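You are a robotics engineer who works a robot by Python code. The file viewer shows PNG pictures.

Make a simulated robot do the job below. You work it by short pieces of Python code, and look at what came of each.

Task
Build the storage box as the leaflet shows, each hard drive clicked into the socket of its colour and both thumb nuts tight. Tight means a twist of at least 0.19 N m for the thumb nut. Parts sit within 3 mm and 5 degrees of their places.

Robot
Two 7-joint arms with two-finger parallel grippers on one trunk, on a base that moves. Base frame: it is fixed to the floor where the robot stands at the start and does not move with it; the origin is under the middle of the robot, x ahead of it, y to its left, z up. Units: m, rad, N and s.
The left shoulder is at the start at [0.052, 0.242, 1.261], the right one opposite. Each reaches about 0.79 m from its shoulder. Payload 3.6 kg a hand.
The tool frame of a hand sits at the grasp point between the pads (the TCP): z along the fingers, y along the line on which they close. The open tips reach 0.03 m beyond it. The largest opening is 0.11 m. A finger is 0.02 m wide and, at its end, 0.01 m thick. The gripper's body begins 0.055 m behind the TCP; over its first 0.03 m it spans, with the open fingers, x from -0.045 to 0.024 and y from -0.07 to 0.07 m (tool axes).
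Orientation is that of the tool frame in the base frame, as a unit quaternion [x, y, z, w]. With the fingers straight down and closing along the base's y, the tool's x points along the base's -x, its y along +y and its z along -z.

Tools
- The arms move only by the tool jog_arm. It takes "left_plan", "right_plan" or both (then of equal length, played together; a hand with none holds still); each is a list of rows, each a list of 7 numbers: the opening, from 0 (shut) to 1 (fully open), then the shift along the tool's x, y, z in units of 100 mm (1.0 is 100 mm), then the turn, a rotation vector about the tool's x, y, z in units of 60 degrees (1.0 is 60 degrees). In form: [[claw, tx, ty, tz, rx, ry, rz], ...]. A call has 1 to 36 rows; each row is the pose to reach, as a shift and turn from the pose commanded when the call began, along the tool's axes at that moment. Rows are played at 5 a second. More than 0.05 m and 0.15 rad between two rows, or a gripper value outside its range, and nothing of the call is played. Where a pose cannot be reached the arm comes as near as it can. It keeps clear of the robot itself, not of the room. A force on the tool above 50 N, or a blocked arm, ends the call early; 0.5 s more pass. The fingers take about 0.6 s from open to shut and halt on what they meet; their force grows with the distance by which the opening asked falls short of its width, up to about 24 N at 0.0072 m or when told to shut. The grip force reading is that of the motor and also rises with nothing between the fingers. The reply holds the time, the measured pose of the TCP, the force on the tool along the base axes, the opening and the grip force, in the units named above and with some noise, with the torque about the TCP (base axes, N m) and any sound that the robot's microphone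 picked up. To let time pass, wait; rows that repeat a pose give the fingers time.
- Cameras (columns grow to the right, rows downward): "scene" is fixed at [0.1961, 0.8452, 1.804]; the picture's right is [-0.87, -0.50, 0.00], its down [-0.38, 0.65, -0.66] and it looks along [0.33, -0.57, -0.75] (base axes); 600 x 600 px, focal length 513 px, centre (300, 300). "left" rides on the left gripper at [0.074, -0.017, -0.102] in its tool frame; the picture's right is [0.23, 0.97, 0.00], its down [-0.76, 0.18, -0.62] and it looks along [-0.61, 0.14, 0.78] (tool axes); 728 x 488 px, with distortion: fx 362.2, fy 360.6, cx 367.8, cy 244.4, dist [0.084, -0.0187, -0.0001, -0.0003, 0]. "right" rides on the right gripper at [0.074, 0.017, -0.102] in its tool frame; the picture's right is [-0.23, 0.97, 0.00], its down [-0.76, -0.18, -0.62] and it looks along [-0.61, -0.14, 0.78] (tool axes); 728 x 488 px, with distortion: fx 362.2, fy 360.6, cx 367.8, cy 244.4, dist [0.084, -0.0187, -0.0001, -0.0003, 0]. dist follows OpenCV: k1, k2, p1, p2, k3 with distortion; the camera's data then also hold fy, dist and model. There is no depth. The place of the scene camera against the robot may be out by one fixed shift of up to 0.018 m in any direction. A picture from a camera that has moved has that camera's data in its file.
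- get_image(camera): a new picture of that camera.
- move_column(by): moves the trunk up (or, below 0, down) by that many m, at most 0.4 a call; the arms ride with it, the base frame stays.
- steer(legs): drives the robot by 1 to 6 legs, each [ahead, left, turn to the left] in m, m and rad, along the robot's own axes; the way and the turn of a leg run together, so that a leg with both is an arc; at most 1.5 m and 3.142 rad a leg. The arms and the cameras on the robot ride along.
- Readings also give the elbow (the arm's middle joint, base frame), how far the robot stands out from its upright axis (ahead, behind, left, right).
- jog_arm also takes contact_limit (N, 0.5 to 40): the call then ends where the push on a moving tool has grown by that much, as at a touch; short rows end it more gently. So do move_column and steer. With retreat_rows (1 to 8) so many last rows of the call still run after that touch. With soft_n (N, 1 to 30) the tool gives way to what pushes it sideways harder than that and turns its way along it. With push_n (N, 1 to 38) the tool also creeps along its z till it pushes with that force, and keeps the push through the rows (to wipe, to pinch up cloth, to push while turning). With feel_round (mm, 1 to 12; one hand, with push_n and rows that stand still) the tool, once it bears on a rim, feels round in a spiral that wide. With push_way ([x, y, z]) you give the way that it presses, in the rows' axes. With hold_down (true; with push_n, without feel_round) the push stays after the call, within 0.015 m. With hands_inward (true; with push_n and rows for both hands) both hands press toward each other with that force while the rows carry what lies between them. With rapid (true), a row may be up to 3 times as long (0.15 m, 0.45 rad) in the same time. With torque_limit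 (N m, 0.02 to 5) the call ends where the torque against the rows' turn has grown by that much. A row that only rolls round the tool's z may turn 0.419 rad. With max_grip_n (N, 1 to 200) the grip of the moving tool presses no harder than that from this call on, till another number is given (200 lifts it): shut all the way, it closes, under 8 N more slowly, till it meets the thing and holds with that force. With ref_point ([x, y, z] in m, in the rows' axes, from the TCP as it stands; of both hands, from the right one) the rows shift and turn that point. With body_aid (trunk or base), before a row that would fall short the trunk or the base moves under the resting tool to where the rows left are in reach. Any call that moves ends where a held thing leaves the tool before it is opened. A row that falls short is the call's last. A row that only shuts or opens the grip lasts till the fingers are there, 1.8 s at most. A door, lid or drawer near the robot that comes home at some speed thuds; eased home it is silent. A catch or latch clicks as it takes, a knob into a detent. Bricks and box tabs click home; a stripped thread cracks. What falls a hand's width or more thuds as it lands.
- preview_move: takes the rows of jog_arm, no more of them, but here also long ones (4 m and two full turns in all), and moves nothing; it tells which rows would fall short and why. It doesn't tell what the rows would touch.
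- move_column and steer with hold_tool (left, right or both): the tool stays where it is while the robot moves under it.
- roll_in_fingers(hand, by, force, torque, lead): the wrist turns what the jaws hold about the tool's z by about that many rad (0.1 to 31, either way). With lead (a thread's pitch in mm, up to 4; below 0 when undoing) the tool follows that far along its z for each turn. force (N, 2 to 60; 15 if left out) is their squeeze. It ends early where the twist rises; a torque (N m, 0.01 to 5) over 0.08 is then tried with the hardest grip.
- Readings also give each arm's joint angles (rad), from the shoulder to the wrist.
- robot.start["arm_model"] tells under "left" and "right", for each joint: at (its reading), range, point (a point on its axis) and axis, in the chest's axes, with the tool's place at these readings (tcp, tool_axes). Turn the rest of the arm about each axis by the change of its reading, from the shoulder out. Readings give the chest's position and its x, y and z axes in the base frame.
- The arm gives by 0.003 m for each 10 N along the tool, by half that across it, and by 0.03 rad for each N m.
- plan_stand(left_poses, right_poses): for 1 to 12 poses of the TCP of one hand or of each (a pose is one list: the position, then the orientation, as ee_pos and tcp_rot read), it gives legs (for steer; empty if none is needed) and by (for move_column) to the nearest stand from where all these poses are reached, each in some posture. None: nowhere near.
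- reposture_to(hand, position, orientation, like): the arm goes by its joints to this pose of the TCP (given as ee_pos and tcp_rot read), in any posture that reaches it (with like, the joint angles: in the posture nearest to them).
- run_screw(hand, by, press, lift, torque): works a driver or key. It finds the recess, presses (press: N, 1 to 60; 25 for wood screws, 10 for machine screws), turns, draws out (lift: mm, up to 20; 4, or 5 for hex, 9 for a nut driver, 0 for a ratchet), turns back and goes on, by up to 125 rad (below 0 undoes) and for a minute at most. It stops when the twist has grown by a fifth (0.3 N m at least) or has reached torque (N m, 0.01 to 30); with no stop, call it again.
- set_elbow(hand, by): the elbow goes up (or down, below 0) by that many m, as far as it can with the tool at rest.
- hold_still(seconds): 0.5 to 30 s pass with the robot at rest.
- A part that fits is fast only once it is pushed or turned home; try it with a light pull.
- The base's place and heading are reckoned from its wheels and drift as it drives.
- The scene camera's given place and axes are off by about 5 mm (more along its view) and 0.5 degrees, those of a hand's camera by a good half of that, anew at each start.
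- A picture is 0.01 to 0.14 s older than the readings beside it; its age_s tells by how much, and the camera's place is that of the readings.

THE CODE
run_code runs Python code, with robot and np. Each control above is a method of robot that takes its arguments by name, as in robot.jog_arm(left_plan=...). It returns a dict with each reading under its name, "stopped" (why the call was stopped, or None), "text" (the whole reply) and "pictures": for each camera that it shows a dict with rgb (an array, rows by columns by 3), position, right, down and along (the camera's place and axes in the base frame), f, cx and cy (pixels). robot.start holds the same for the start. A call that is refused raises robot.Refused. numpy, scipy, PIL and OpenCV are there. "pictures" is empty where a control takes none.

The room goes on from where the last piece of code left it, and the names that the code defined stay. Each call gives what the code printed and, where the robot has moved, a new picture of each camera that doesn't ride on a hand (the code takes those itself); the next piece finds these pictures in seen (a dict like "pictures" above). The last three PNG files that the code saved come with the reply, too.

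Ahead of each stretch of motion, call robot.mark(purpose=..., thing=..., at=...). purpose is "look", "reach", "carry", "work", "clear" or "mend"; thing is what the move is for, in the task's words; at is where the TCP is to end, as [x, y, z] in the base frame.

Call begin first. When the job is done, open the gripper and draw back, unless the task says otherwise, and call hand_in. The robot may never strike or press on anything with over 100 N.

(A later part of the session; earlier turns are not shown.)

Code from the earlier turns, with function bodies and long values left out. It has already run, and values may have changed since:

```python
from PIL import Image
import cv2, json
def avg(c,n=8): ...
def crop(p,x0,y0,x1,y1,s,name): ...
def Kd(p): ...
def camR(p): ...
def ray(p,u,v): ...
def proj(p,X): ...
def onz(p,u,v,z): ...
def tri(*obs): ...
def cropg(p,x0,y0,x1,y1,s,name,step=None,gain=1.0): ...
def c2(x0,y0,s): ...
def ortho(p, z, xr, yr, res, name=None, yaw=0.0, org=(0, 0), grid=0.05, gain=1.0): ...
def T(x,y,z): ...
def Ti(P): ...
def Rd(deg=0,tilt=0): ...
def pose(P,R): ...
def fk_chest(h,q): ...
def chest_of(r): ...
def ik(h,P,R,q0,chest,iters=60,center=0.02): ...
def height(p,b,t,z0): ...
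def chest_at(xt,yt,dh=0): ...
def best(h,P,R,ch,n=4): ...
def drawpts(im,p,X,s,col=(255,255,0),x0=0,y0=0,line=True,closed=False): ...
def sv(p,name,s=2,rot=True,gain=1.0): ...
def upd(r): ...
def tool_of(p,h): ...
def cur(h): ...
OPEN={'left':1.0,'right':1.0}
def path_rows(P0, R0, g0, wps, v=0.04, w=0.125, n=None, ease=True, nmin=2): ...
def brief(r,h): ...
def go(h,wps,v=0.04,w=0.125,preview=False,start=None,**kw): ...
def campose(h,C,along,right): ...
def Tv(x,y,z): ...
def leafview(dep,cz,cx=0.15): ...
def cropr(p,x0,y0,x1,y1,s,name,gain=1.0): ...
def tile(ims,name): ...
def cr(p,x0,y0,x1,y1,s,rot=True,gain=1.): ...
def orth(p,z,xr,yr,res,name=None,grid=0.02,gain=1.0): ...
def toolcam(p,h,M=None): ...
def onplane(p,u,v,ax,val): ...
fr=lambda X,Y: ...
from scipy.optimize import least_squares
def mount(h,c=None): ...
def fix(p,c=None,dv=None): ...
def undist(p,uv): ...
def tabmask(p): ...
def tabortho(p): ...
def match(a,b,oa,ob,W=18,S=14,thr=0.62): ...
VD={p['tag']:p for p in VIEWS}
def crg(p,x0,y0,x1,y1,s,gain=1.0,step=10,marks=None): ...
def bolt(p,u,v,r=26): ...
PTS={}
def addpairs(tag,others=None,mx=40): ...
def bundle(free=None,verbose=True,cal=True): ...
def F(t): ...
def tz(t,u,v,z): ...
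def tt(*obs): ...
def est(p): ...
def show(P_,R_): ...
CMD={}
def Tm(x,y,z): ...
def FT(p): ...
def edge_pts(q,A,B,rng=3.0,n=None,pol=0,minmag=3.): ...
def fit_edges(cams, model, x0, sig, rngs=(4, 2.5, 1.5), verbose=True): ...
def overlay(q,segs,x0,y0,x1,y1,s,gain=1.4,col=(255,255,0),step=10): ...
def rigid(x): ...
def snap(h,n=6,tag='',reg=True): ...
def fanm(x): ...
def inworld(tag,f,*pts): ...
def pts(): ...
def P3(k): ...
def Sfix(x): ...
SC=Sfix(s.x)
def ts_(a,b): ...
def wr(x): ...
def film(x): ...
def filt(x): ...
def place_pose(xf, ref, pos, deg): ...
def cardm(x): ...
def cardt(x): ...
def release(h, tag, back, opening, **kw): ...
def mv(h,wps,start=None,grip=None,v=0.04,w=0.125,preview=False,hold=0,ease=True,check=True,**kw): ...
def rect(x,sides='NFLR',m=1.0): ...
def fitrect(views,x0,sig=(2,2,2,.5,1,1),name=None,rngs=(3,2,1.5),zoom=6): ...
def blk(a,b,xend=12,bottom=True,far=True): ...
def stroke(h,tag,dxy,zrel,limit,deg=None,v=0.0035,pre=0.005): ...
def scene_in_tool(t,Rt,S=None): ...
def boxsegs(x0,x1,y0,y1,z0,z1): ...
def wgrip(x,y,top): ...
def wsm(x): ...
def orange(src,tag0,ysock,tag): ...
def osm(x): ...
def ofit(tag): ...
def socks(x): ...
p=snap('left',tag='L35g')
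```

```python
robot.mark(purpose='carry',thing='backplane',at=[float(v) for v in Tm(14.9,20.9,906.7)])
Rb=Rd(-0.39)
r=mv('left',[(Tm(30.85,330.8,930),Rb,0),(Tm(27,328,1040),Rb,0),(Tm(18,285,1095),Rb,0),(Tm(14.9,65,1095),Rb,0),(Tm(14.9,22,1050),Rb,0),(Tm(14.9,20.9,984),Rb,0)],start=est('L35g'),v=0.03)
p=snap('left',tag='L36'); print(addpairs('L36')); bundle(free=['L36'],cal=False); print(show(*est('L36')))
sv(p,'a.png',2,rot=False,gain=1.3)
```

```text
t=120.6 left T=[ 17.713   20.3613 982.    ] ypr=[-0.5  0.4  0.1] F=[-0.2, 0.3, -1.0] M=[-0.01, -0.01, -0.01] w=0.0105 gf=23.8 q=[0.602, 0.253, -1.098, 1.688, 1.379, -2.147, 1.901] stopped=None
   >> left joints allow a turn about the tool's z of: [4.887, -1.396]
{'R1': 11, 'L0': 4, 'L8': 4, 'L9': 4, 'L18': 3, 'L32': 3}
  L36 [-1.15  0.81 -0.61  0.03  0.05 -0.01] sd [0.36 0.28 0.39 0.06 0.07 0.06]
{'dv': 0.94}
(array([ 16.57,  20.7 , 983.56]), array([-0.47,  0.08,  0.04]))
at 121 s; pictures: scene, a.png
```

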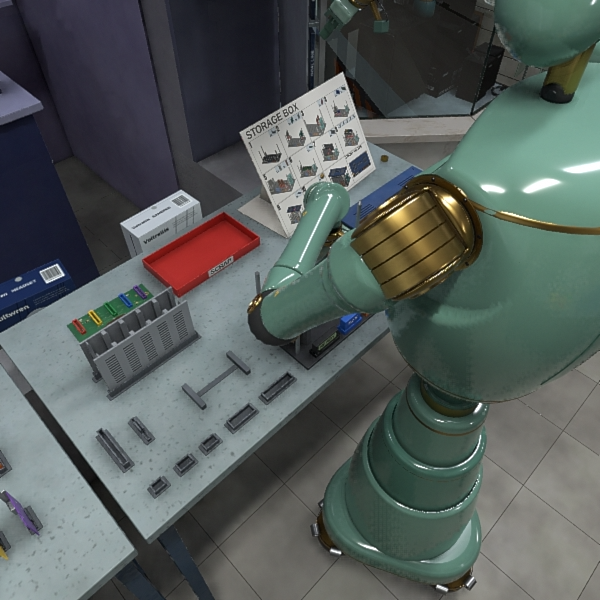

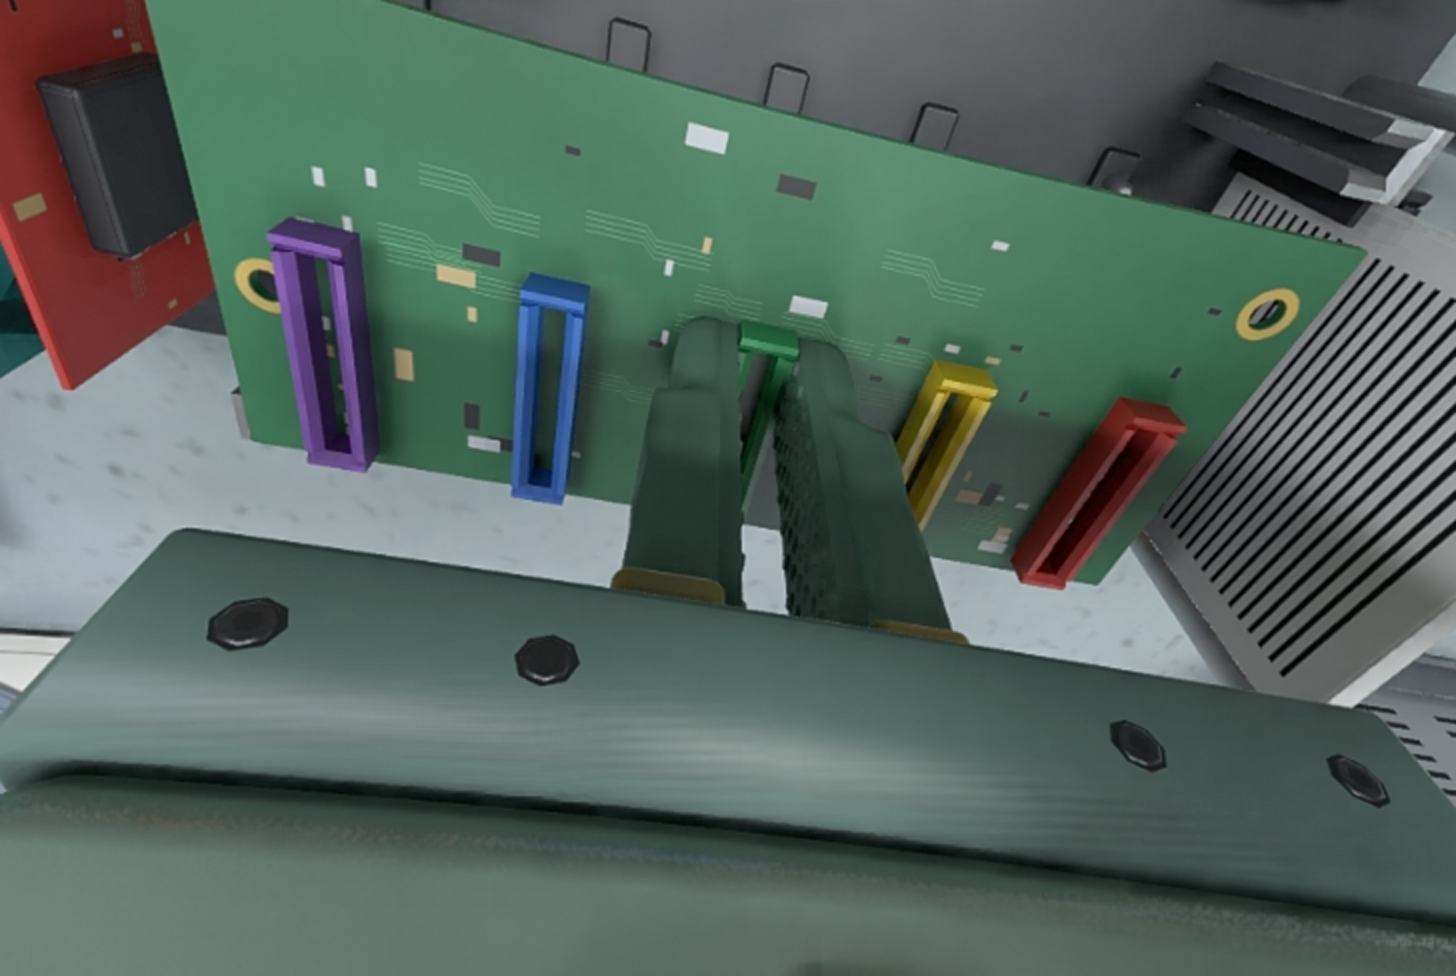

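```python
q=F('L36')
c=crg(q,535,20,728,130,7,1.5)
drawpts(c,q,np.array([Tm(-17.5,111.7,885.4)]),7,(255,0,0),535,20)
for X in [(-47.9,134,935.5),(-34.7,134,935.5),(-34.7,122,935.5),(-47.9,122,935.5)]:
    drawpts(c,q,np.array([Tm(*X)]),7,(0,255,0),535,20)
Image.fromarray(c).save('a.png')
print(proj(q,np.array([Tm(-17.5,111.7,885.4),Tm(-34.7,122,935.5),Tm(-34.7,134,935.5)])))
print(list(PTS.keys()))
```

```text
[[560.0005  97.0445]
 [666.1731  96.0572]
 [694.6377 102.2955]]
['pinL', 'pinR', 'postBL', 'fan1', 'fan2', 'fan3', 'wFR1', 'wFR2', 'wFR3', 'wFR4', 'wFRb', 'postFR', 'wBL2', 'fBb', 'fBt', 'holeL', 'holeR', 'cardFB', 'cardFT', 'sW1', 'sW2', 'sW3', 'sO3', 'sO4']
at 121 s; pictures: a.png
```

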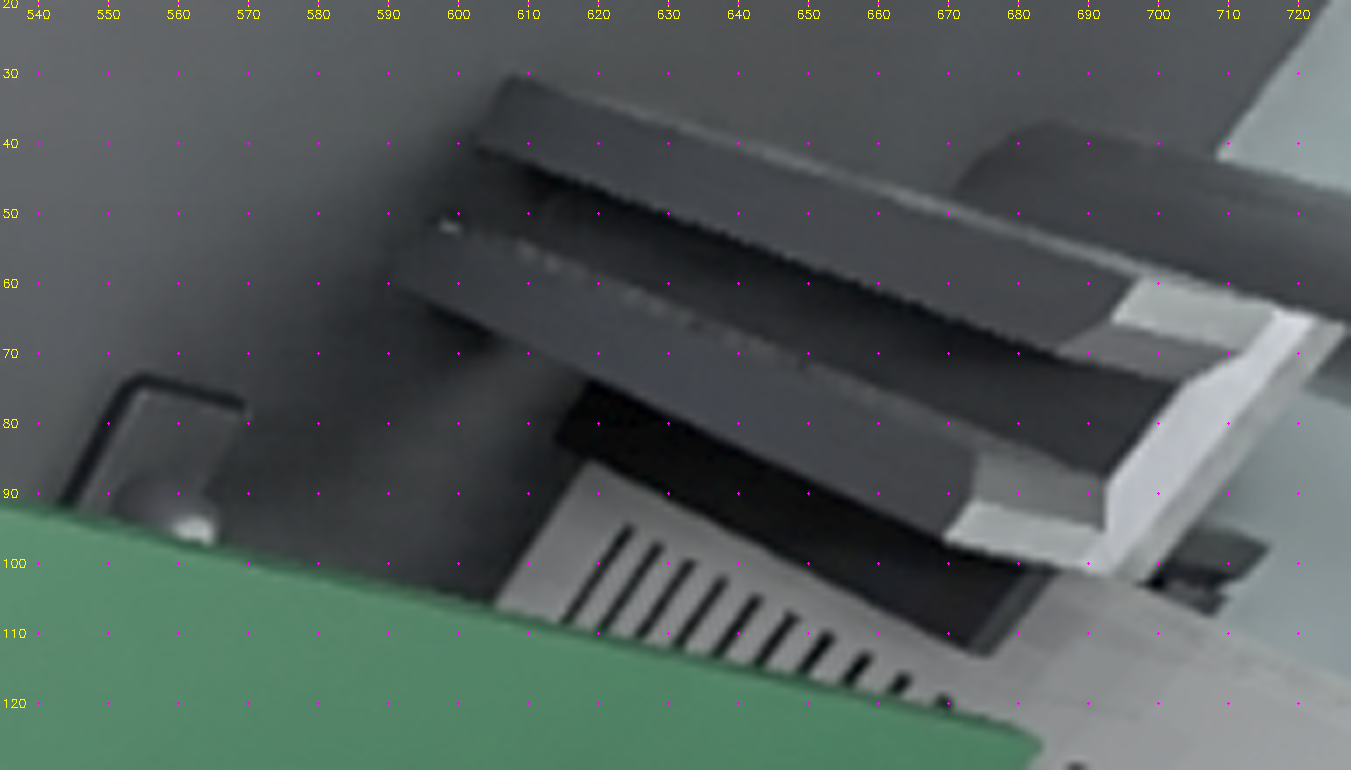

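```python
for k in ['pinL','pinR','wFR1','wFR2','wFR3','wFR4','wBL2']: print(k,PTS[k], tt(*[(t,*uv) for t,uv in PTS[k].items()]))
def seenin(X,tags=None,m=10):
    o=[]
    for t in (tags or VD):
        q=F(t); c=(Tm(*X)-np.array(q['position']))@np.array(q['along'])
        if c<0.03: continue
        uv=proj(q,np.array([Tm(*X)]))[0]
        if m<uv[0]<728-m and m<uv[1]<488-m: o.append((t,uv.round(1),round(float(c),3)))
    return o
print(seenin((-34.7,122,935.5)))
```

```text
pinL {'R1': (468.5, 75), 'L2': (87.3, 9), 'R0': (542.9285714285714, 251.21428571428572), 'L8': (328.8, 20.2), 'L9': (318.7, 43.5)} (array([-17.7, 112.3, 885.3]), [0.5, 0.3, 0.1, 0.4, 0.4])
pinR {'R1': (296.8, 163.2), 'L2': (109.8, 230.4), 'L4': (479.0, 141.9), 'L5': (499.4, 174.7), 'R0': (395.7857142857143, 269.5), 'L12': (446.9, 131.3), 'L26': (692.3, 64.3)} (array([ 17.9, -69.7, 885.3]), [0.1, 0.1, 0.1, 0.2, 0.2, 0.1, 0.1])
wFR1 {'L4': (525.6, 28.0), 'L5': (574.8, 50.1), 'L26': (487.8, 185.3)} (array([-48. , -92.6, 935.2]), [0.1, 0.0, 0.1])
wFR2 {'R1': (238.7, 142.0), 'L4': (510.0, 63.6), 'L5': (551.0, 93.4), 'L12': (465.6, 32.7), 'L26': (528.9, 193.6)} (array([-34.8, -92.7, 935.4]), [0.2, 0.1, 0.1, 0.1, 0.1])
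wFR3 {'R1': (244.4, 122.8), 'L4': (553.0, 35.1), 'L5': (609.9, 58.8)} (array([-47.9, -80.2, 934.8]), [0.1, 0.0, 0.1])
wFR4 {'R1': (251.8, 138.4), 'L4': (535.8, 70.0), 'L5': (583.8, 101.6), 'L12': (496.5, 40.7), 'L26': (555.0, 164.6)} (array([-34.7, -80.4, 935.5]), [0.2, 0.1, 0.1, 0.1, 0.2])
wBL2 {'L2': (220.3, 81.0), 'L3': (104.3, 154.8), 'L1b': (79.5, 43.0)} (array([ 72.5, 134.7, 934.8]), [0.2, 0.2, 0.1])
[('R1', array([494.5,  64.7]), 0.28), ('L0', array([178.9, 189.6]), 0.418), ('R0', array([574.8, 268.3]), 0.413), ('L9', array([337.8,  25.7]), 0.138), ('L15', array([328.6, 136.5]), 0.283), ('L16', array([362.6, 418.4]), 0.307), ('L21', array([395.2, 397.6]), 0.218), ('L22', array([505.3, 207.4]), 0.127), ('L23', array([526.8, 247.4]), 0.11), ('L24', array([331.8, 402.3]), 0.5), ('L25', array([328.5, 441.9]), 0.473), ('L28', array([344.1, 443.5]), 0.368), ('L31', array([332.2, 469.8]), 0.405), ('L33', array([370.7, 237.6]), 0.05), ('L34', array([223.2, 165.8]), 0.07), ('L36', array([666.2,  96.1]), 0.145)]
at 121 s; pictures: none, as the robot has not moved
```

```python
def circ(c,r,z,a0=0,a1=360,n=12,pol=0):
    A=np.radians(np.linspace(a0,a1,n+1)); Pn=[Tm(c[0]+r*np.cos(a),c[1]+r*np.sin(a),z) for a in A]
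    return [(Pn[i],Pn[i+1],pol) for i in range(n)]
def ringfit(tag,z,c0,rad=9):
    # gold ring outer boundary via colour threshold in ortho
    q=F(tag); g=np.mgrid[-rad:rad:0.1,-rad:rad:0.1]
    X=np.array([Tm(c0[0]+a,c0[1]+b,z) for a,b in zip(g[0].ravel(),g[1].ravel())]); uv=proj(q,X).astype(np.float32)
    im=cv2.remap(q['rgb'],uv[:,0].reshape(g[0].shape),uv[:,1].reshape(g[0].shape),cv2.INTER_CUBIC)
    return im,g
ims=[]
for c0 in [(33.5,239.7),(-1.6,421.9)]:
    im,g=ringfit('L35g',878.8,c0); 
    f=im.astype(float); gold=(f[...,0]-f[...,2]>35)&(f[...,0]>130)
    cs,_=cv2.findContours(gold.astype(np.uint8),cv2.RETR_EXTERNAL,cv2.CHAIN_APPROX_NONE); c=max(cs,key=len)[:,0,:].astype(float)
    pts=np.c_[c[:,1]*0.1-9,c[:,0]*0.1-9]; rr=np.linalg.norm(pts,axis=1); pts=pts[rr>4.2]
    s=least_squares(lambda x:np.linalg.norm(pts-x[:2],axis=1)-x[2],[0,0,5],loss='cauchy',f_scale=0.1); print(np.array(c0)+s.x[:2],s.x[2])
    im=cv2.resize(im,None,fx=3,fy=3); cv2.circle(im,(int((s.x[1]+9)*30),int((s.x[0]+9)*30)),int(s.x[2]*30),(255,0,0),1); ims.append(im)
tile(ims,'a.png')
```

```text
[ 33.8176 239.7463] 4.98884364830332
[ -1.6789 421.9627] 5.04368787072429
at 121 s; pictures: a.png
```

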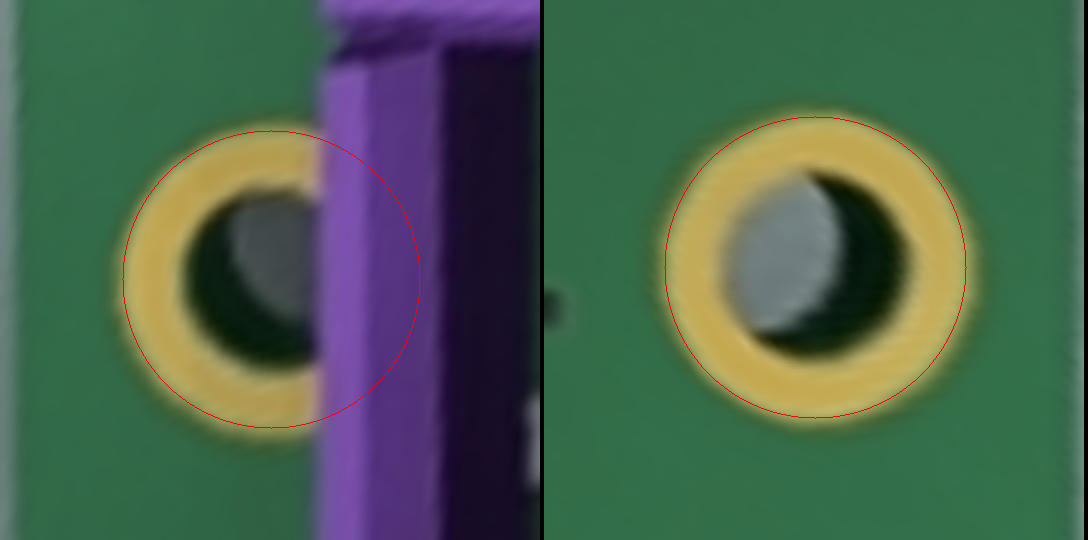

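```python
Rb=Rd(-0.36)
r=mv('left',[(Tm(14.9,21.2,975),Rb,0),(Tm(14.9,21.2,922.5),Rb,0)],start=est('L36'),v=0.012,contact_limit=4)
p=snap('left',tag='L37'); print(addpairs('L37')); bundle(free=['L37'],cal=False); print(show(*est('L37')))
sv(p,'a.png',2,rot=False,gain=1.3)
```

```text
t=123.4 left T=[ 15.4184  21.6202 922.1   ] ypr=[ 0.1 -0.2 -0.3] F=[0.2, 0.1, -1.1] M=[-0.01, 0.02, -0.02] w=0.0105 gf=24.3 q=[0.539, 0.23, -1.126, 1.524, 1.166, -1.894, 1.709] stopped=None
   >> left joints allow a turn about the tool's z of: [4.887, -1.571]
{}
  L37 [0. 0. 0. 0. 0. 0.] sd [0.7  0.7  0.7  0.08 0.08 0.08]
{'dv': 0.0}
(array([ 15.88,  20.71, 923.38]), array([ 0.02, -0.2 , -0.29]))
at 123 s; pictures: scene, a.png
```

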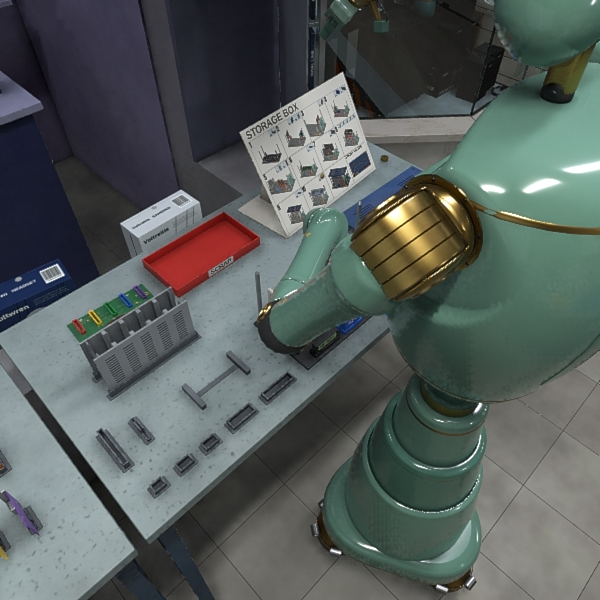

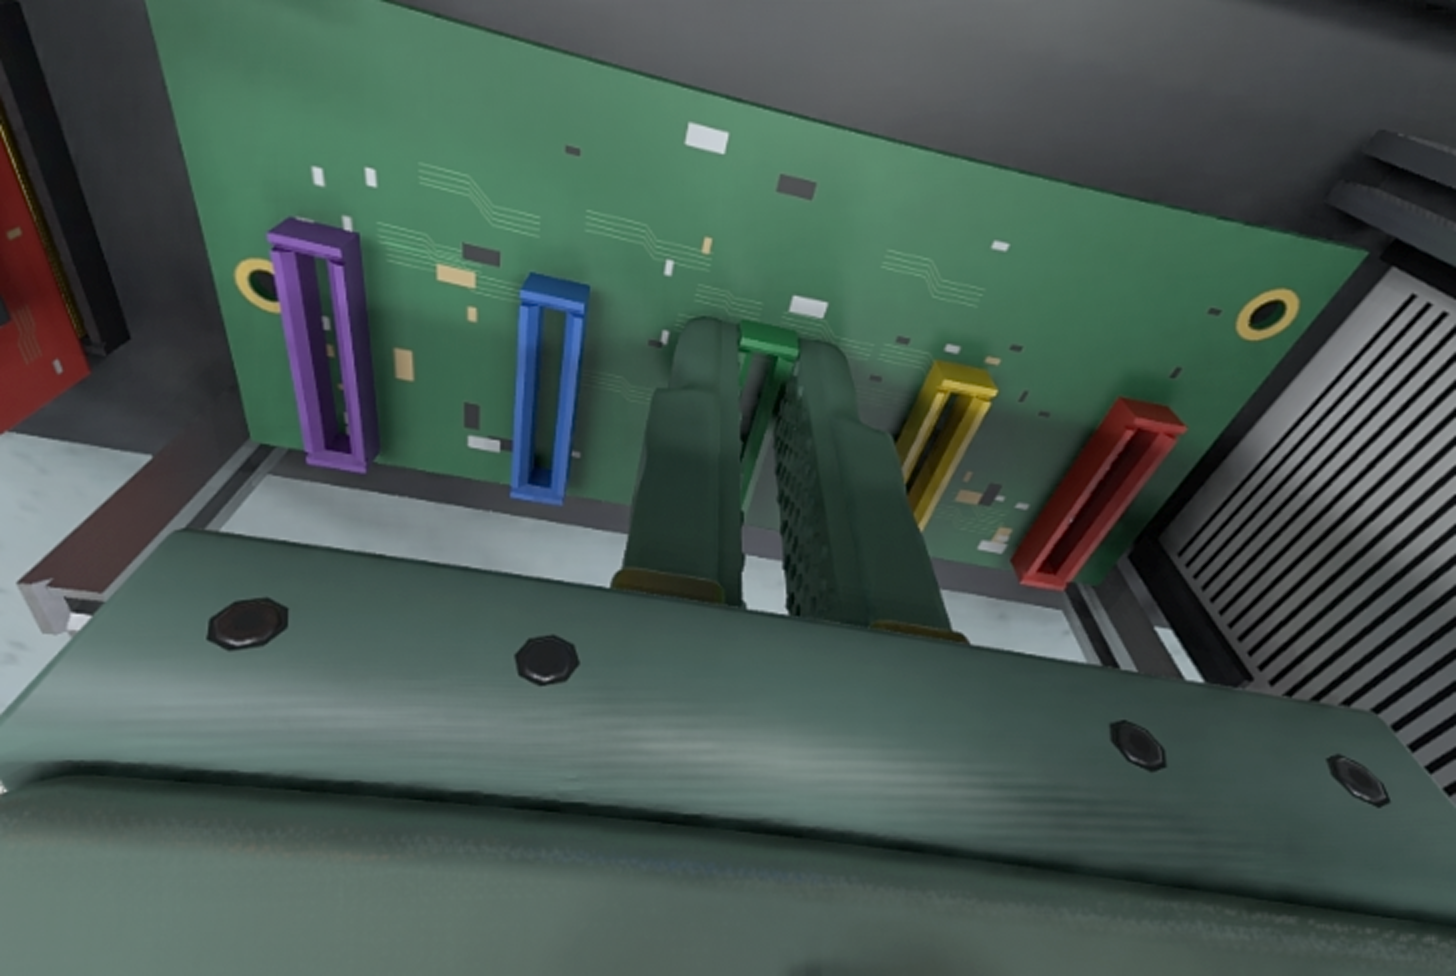

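```python
tile([crg(F('L36'),580,20,630,70,12,1.8,5),crg(F('L37'),655,55,715,115,10,1.8,5)],'a.png')
tile([crg(F('L37'),0,150,150,330,5,1.8,10),crg(F('L37'),520,260,640,350,6,1.8,10)],'b.png')
for k in ['cardFB','cardFT','wFRb','fBb']: print(k,PTS[k], tt(*[(t,*uv) for t,uv in PTS[k].items()]))
```

```text
cardFB {'L1b': (504, 22.2), 'L0': (438.1, 280.1)} (array([ -7.2, 510.2, 873.2]), [0.2, 0.2])
cardFT {'L1b': (528.7, 35.2), 'L0': (446.5, 311.9)} (array([ -7.2, 512.1, 940.1]), [0.3, 0.3])
wFRb {'R1': (249.5, 102.7), 'L4': (486.6, 8.0), 'L5': (513.3, 20.4)} (array([-47.7, -92.4, 872.2]), [0.1, 0.1, 0.0])
fBb {'L2': (225.3, 10.8), 'L3': (137, 29.2), 'L1b': (134.2, 11.0)} (array([ 51.9, 154.1, 872.1]), [0.2, 0.1, 0.1])
at 123 s; pictures: a.png, b.png
```

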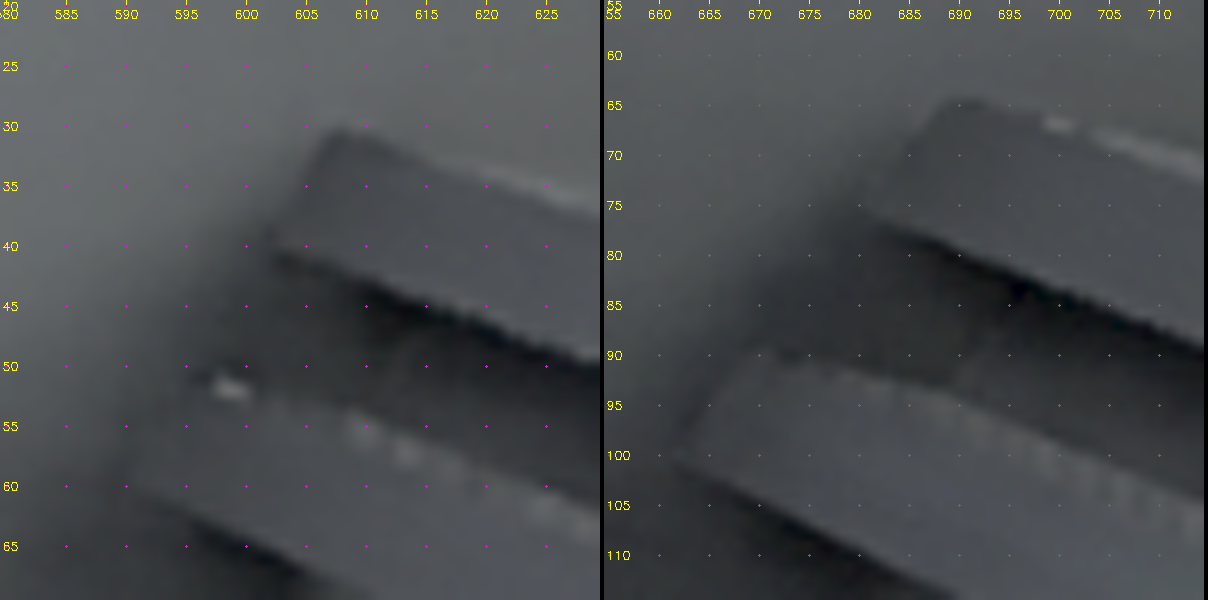

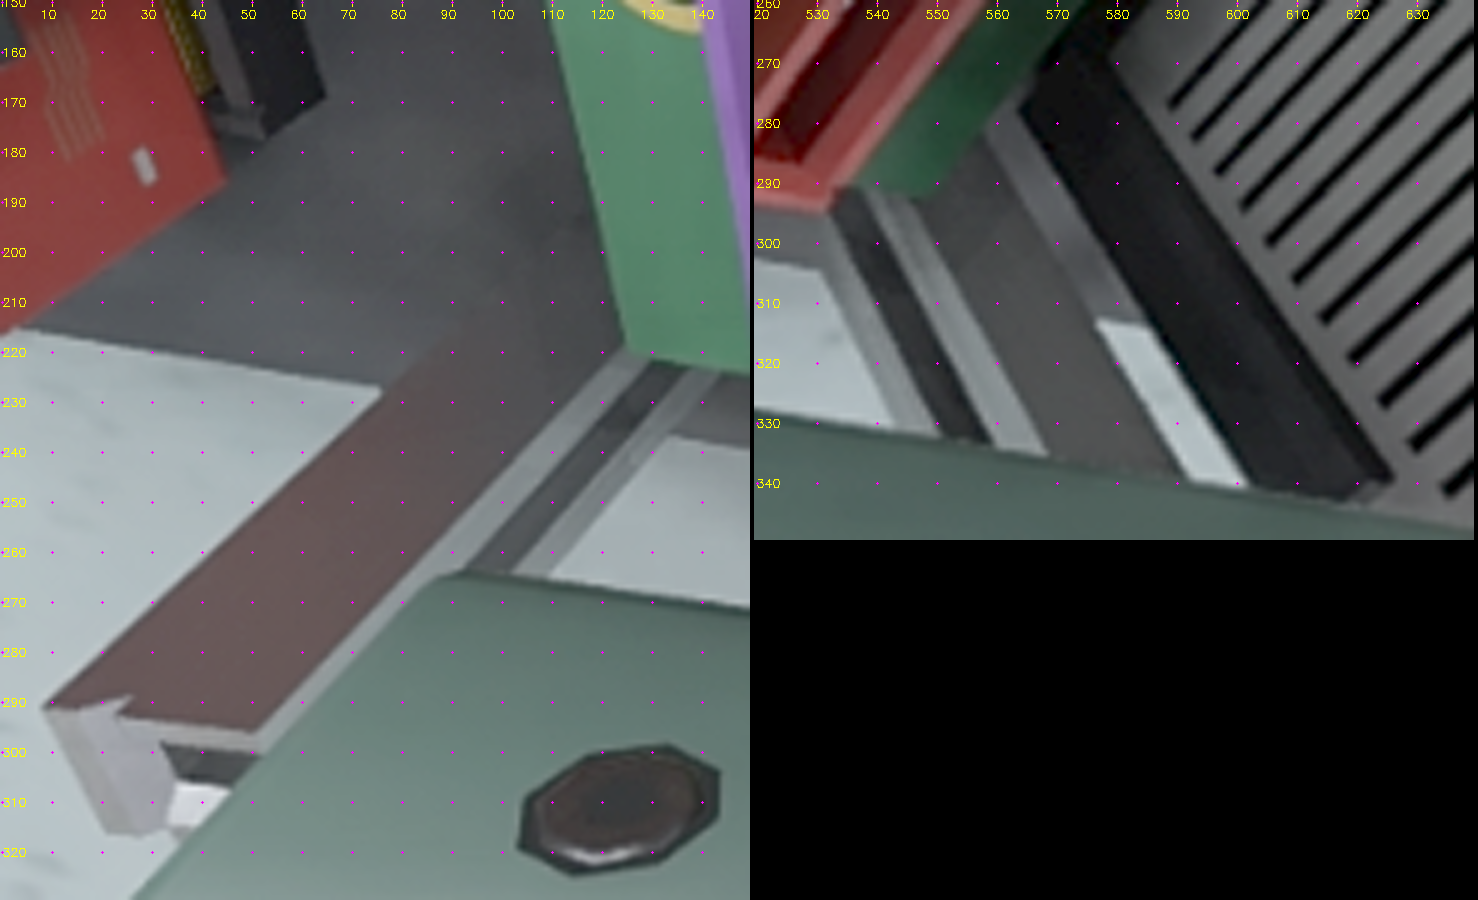

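```python
VD['L37']['dv']=VD['L36']['dv'].copy(); print(show(*est('L37')))
print(tz('L36',607.3,29.8,.8718),tz('L37',689.2,64,.8718))
print(tz('L36',602,40.3,.8718),tz('L37',680.3,76.2,.8718))
print(tz('L36',589.5,59.5,.8718),tz('L37',661.3,100.3,.8718))
print('BR top corners',tz('L37',7.7,290.8,.9352),tz('L37',51,296,.9352),tz('L37',21,316,.9352))
print('FL top corners',tz('L36',669.5,96.7,.9352),tz('L36',697,102.8,.9352),tz('L36',697.8,59.3,.9352),tz('L36',726.5,66,.9352))
```

```text
(array([ 14.56,  21.2 , 922.77]), array([ 0.01, -0.15, -0.27]))
[-47.9 123.9 871.8] [-48.4 123.1 871.8]
[-43.4 124.3 871.8] [-44.2 123.2 871.8]
[-34.6 123.6 871.8] [-35.4 123.  871.8]
BR top corners [ 57.1 -92.4 935.2] [ 57.  -80.5 935.2] [ 69.8 -92.4 935.2]
FL top corners [-34.7 123.6 935.2] [-34.7 135.3 935.2] [-47.7 123.7 935.2] [-47.7 135.2 935.2]
at 123 s; pictures: none, as the robot has not moved
```

```python
def pnp(tag,obs,sp=1.0,sr=0.1,sm=0.25):
    p=VD[tag]; dv0=np.zeros(6)
    def res(dv):
        p['dv']=dv; q=F(tag); e=[]
        for X,uv in obs:
            d=np.linalg.norm(Tm(*X)-np.array(q['position'])); s=np.hypot(0.4,sm/1000/d*400)
            e+=list((proj(q,np.array([Tm(*X)]))[0]-uv)/s)
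        return np.r_[e,dv[:3]*1000/sp,np.degrees(dv[3:])/sr]
    s=least_squares(res,dv0,x_scale=1e-3,diff_step=None); r_=res(s.x)
    print('pnp',show(*est(tag)),'dv',(s.x*np.r_[[1000]*3,[57.3]*3]).round(2),'res',r_[:-6].round(1))
pnp('L37',[((-47.8,123.7,871.8),(689.2,64)),((-34.6,123.6,871.8),(661.3,100.3)),((58.9,-92.9,935.2),(7.7,290.8)),((58.9,-80.9,935.2),(51,296)),((72.0,-92.9,935.2),(21,316))])
```

```text
pnp (array([ 15.28,  21.44, 923.47]), array([ 0.08, -0.19, -0.3 ])) dv [-0.39  0.86  0.1  -0.01  0.01  0.06] res [ 0.2 -0.5 -0.2  0.2 -0.1 -0.2 -0.1  0.   0.3  0.4]
at 123 s; pictures: none, as the robot has not moved
```

```python
robot.mark(purpose='work',thing='backplane',at=[float(v) for v in Tm(14.9,21.2,906.5)])
r=mv('left',[(Tm(14.9,21.2,920.5),Rb,0),(Tm(14.9,21.2,904.0),Rb,0)],start=est('L37'),v=0.0035,contact_limit=6)
p=snap('left',tag='L38'); p['dv']=VD['L37']['dv'].copy(); print(show(*est('L38')))
sv(p,'a.png',2,rot=False,gain=1.3)
```

```text
t=125.3 left T=[ 14.3036  21.5345 909.8   ] ypr=[-0.4  0.2  0.1] F=[-0.2, -1.8, -1.3] M=[-0.04, 0.0, 0.0] w=0.0105 gf=24.0 q=[0.532, 0.22, -1.133, 1.477, 1.14, -1.85, 1.665] stopped=stopped in row 7 (left hand): the force on the tool changed by as much as was asked; the commanded pose now lies on the row's line, as far along as the tool got
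   >> left joints allow a turn about the tool's z of: [4.712, -1.571] | stopped in row 7 (left hand): the force on the tool changed by as much as was asked; the commanded pose now lies on the row's line, as far along as the tool got
(array([ 14.04,  21.58, 909.75]), array([-0.42,  0.22,  0.05]))
at 125 s; pictures: scene, a.png
```

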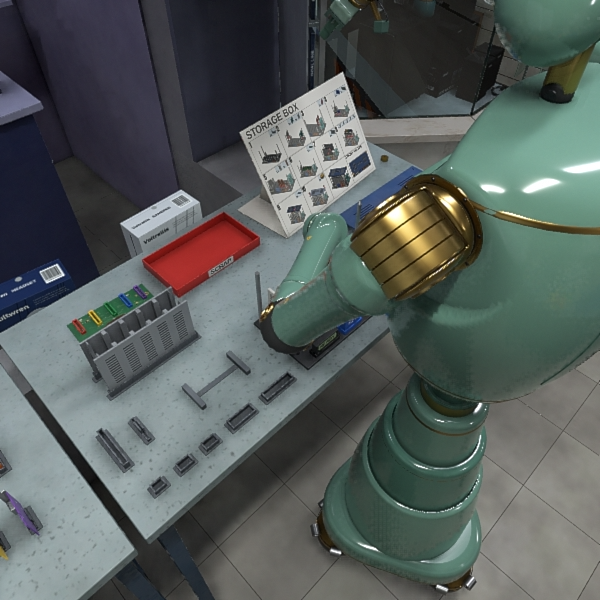

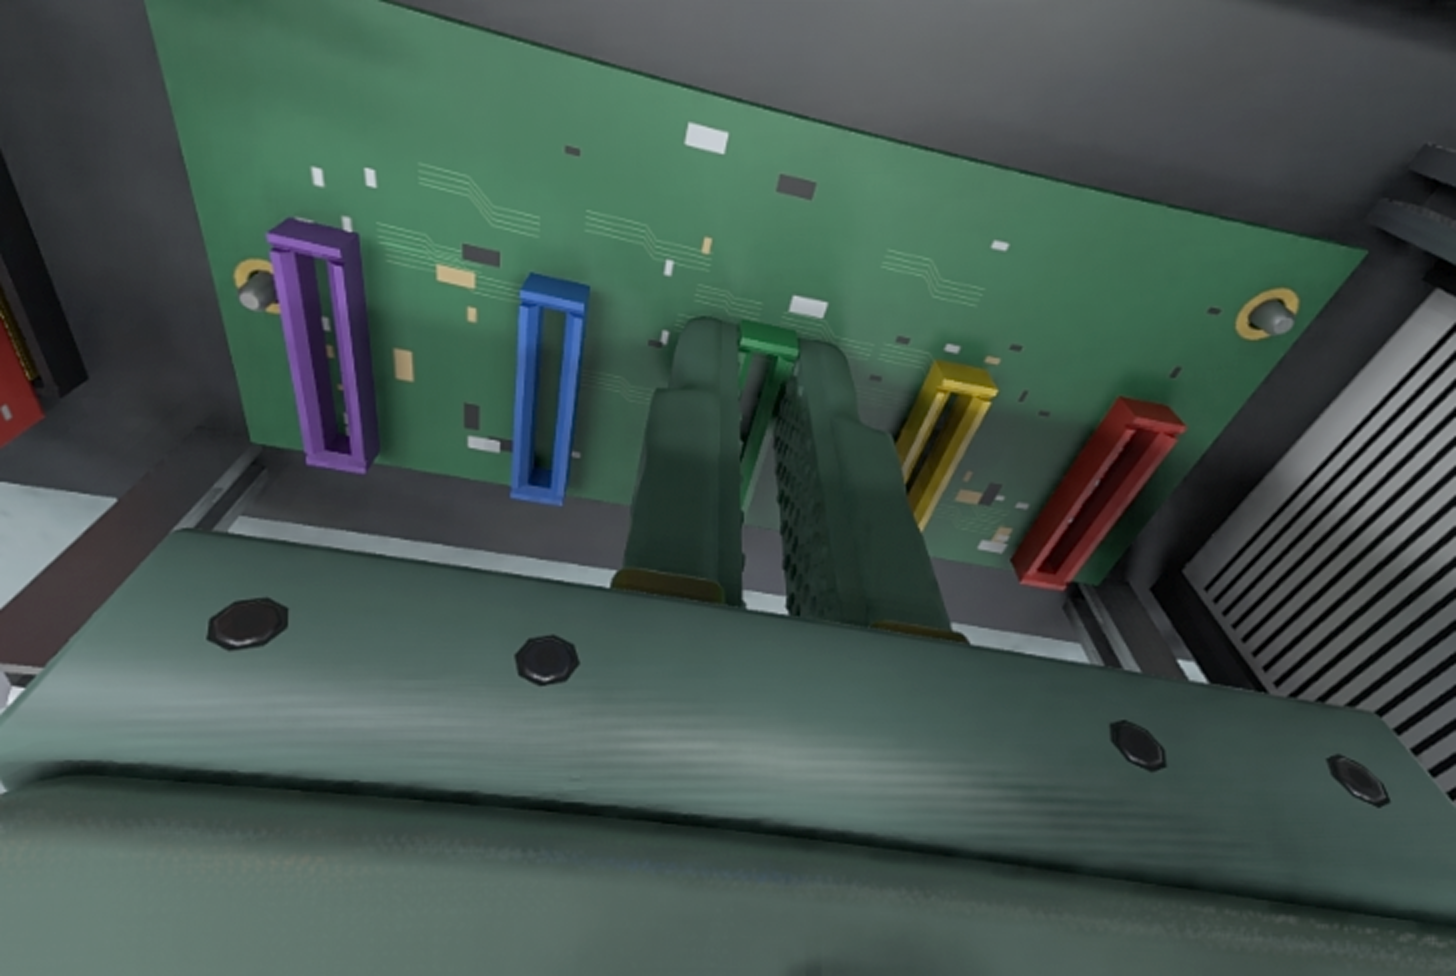

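```python
Pc,Rc_=est('L38')
r=mv('left',[(Pc-[0,0,0.004],Rc_,0)],start=(Pc,Rc_),v=0.003,hold=1)
p=snap('left',tag='L39'); p['dv']=VD['L37']['dv'].copy(); print(show(*est('L39')))
tile([crg(F('L38'),600,120,700,200,6,1.3),crg(F('L39'),600,120,700,200,6,1.3)],'a.png')
```

```text
t=126.1 left T=[ 14.329   21.4378 909.4   ] ypr=[-0.4  0.2  0.1] F=[-1.1, 3.0, 9.8] M=[-0.05, -0.04, 0.06] w=0.0105 gf=23.9 q=[0.534, 0.216, -1.133, 1.471, 1.14, -1.85, 1.663] stopped=None
   >> left joints allow a turn about the tool's z of: [4.712, -1.571]
(array([ 14.  ,  21.58, 909.42]), array([-0.37,  0.25,  0.08]))
at 126 s; pictures: scene, a.png
```

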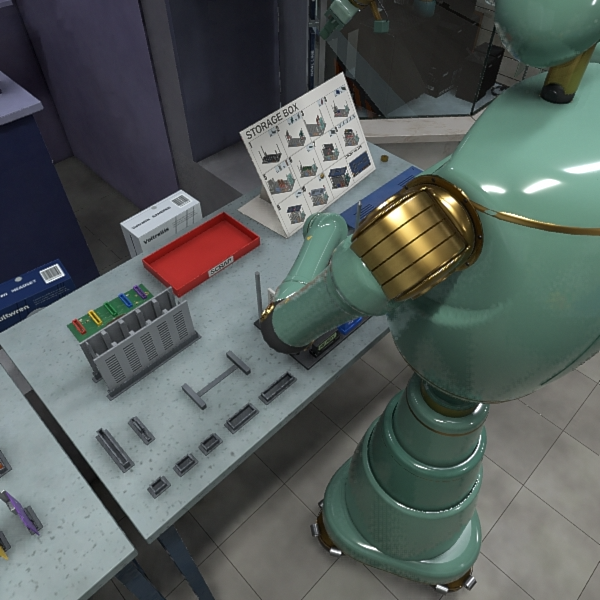

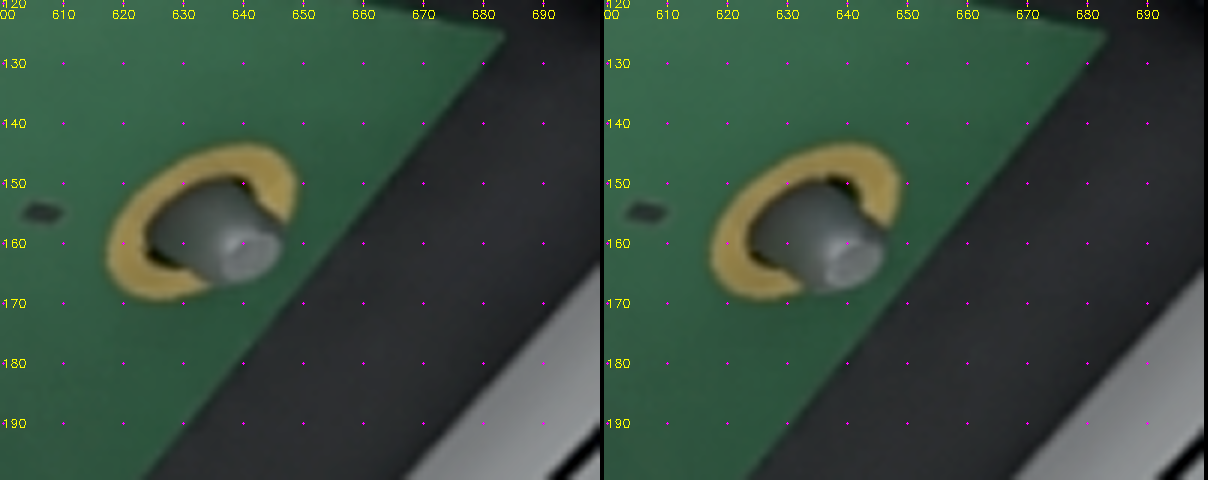

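```python
print(seenin((155,400,985))); print(seenin((155,290,985))); print(seenin((155,510,985))); print(seenin((210,290,985)))
sv(VD['L0'],'a.png',2,rot=True,gain=1.3); sv(VD['L1b'],'b.png',2,rot=True,gain=1.3); 
Image.fromarray(crg(SC,60,270,220,420,6,1.2)).save('c.png')
```

```text
[('L1', array([366.9, 203.8]), 0.374), ('L1b', array([366.4, 203.2]), 0.372), ('L0', array([330.8, 373.4]), 0.567), ('L6', array([ 54.2, 249.5]), 0.226), ('L8', array([635.8, 370.5]), 0.305), ('L9', array([695.6, 457.8]), 0.255), ('L10', array([117.7, 339.8]), 0.196), ('L11', array([ 48.9, 438.6]), 0.155), ('L17', array([295.6, 231.4]), 0.077), ('L24', array([638. , 444.8]), 0.272)]
[('L1', array([257.2, 186.8]), 0.361), ('L1b', array([256.2, 186. ]), 0.359), ('L0', array([261.7, 354.4]), 0.534), ('R0', array([670.6, 403.9]), 0.497), ('L8', array([507.1, 349.8]), 0.289), ('L9', array([540.1, 436.5]), 0.239), ('L15', array([684.6, 204. ]), 0.265), ('L24', array([543.1, 452.6]), 0.362), ('L28', array([667.6, 445.5]), 0.255), ('L34', array([220.8, 469.2]), 0.171)]
[('L1', array([468.8, 219. ]), 0.387), ('L1b', array([468.8, 218.7]), 0.385), ('L0', array([392., 391.]), 0.6), ('L6', array([248.5, 276.7]), 0.242), ('L7', array([205.3, 384. ]), 0.184), ('L10', array([327.6, 362.3]), 0.213), ('L11', array([321.9, 454.9]), 0.171), ('L29g', array([611.8, 241.4]), 0.082)]
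[('L1', array([257.7, 230.8]), 0.395), ('L1b', array([256.7, 230.2]), 0.393), ('R1', array([713.1, 288.1]), 0.36), ('L0', array([250. , 373.6]), 0.565), ('R0', array([649.4, 424. ]), 0.531), ('L8', array([478.3, 386.4]), 0.322), ('L9', array([502.1, 471. ]), 0.272), ('L15', array([704.9, 249.6]), 0.291), ('L24', array([595.8, 459.9]), 0.37)]
at 126 s; pictures: a.png, b.png, c.png
```

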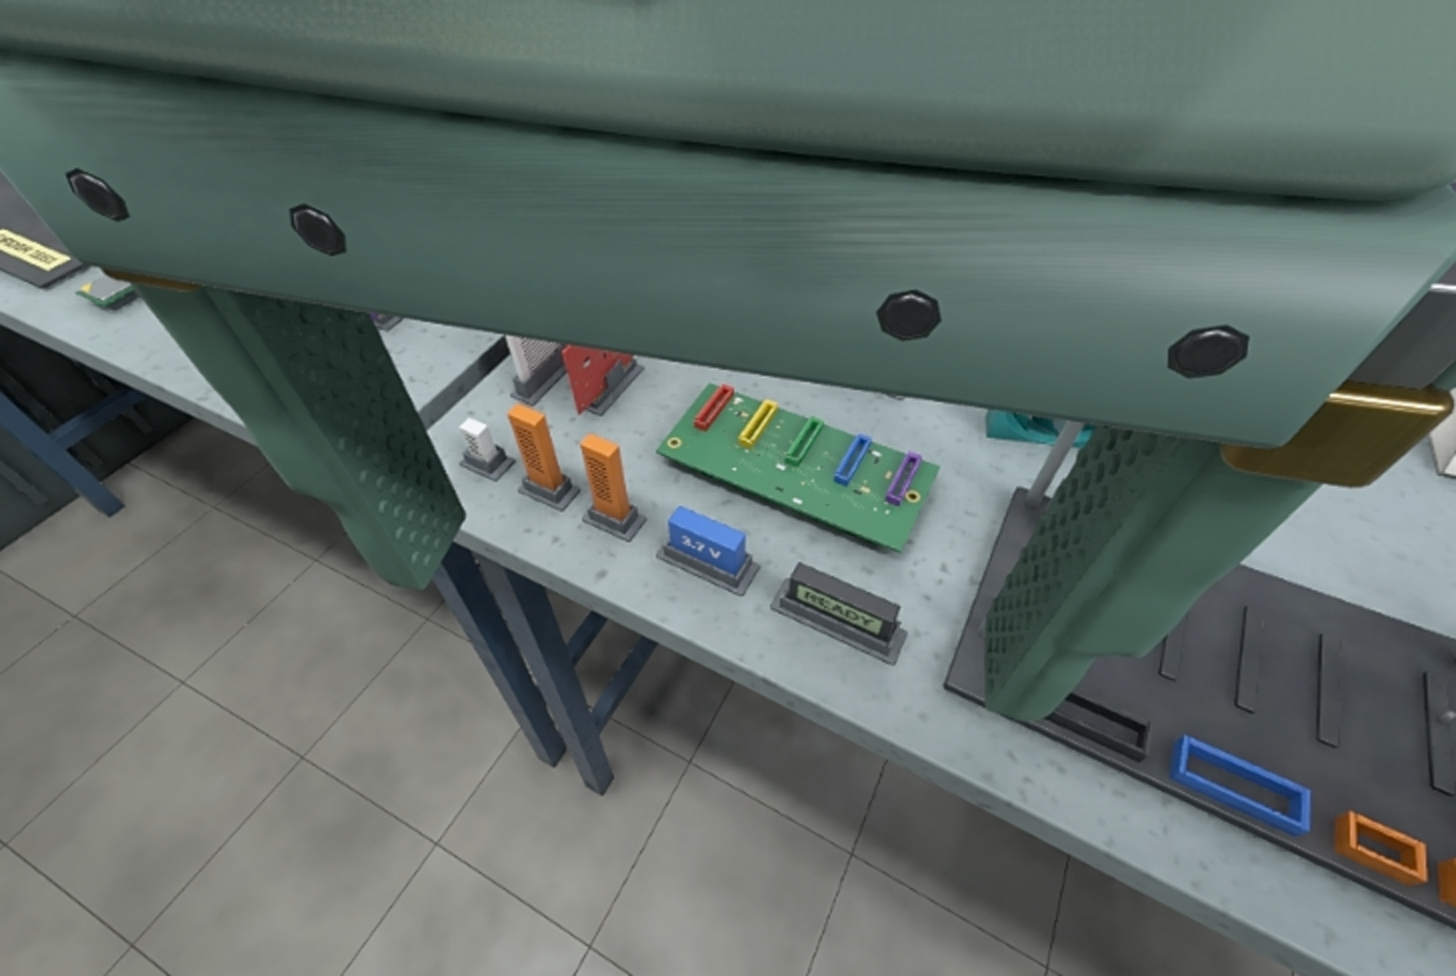

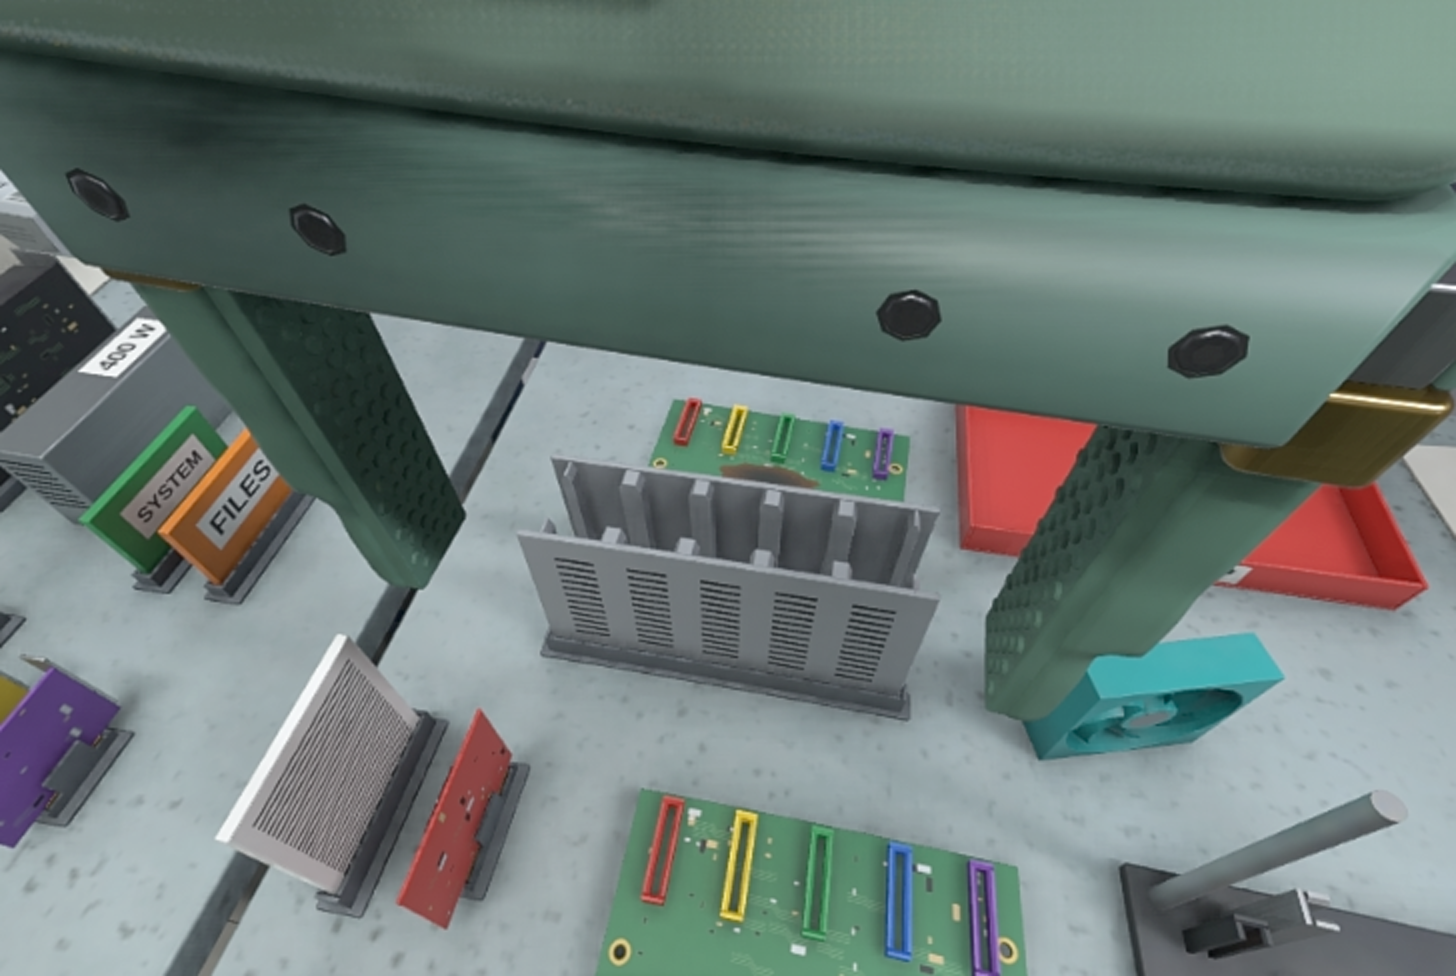

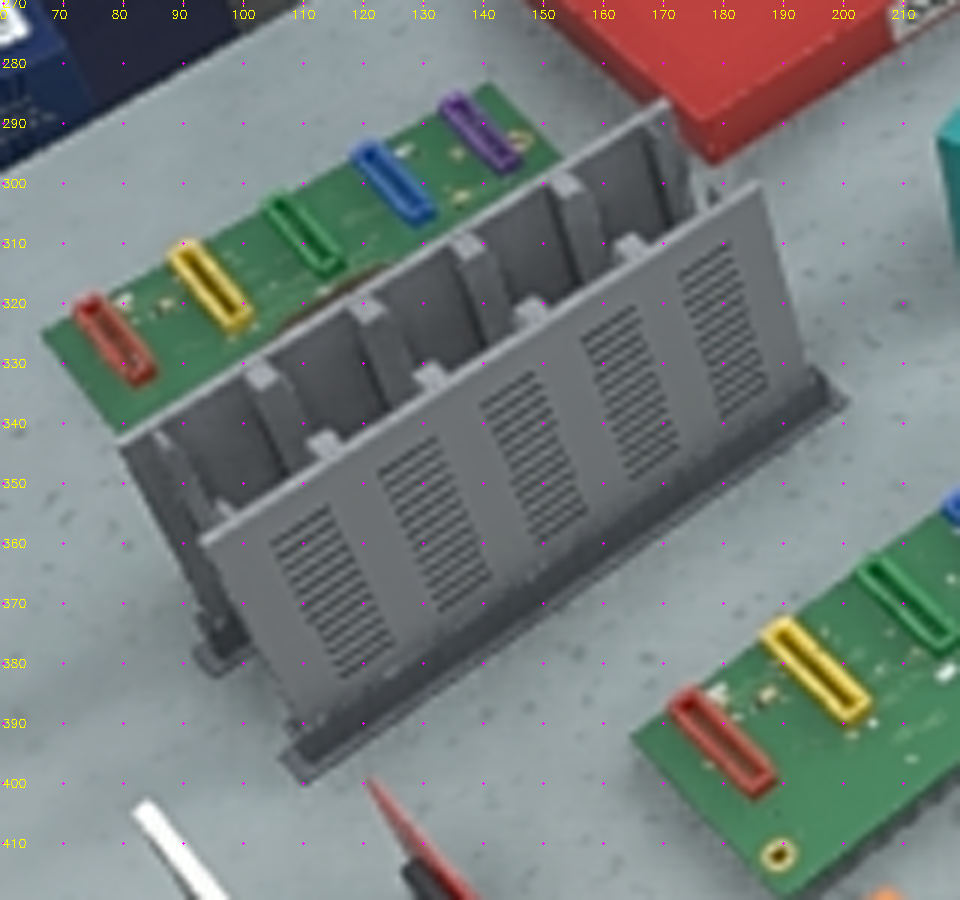

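```python
tile([crg(F('L1b'),245,165,320,245,9,1.3),crg(F('L1b'),405,200,480,280,9,1.3)],'a.png')
sv(VD['L6'],'b.png',2,rot=False,gain=1.3)
sv(VD['L15'],'c.png',2,rot=False,gain=1.3)
```

```text
at 126 s; pictures: a.png, b.png, c.png
```

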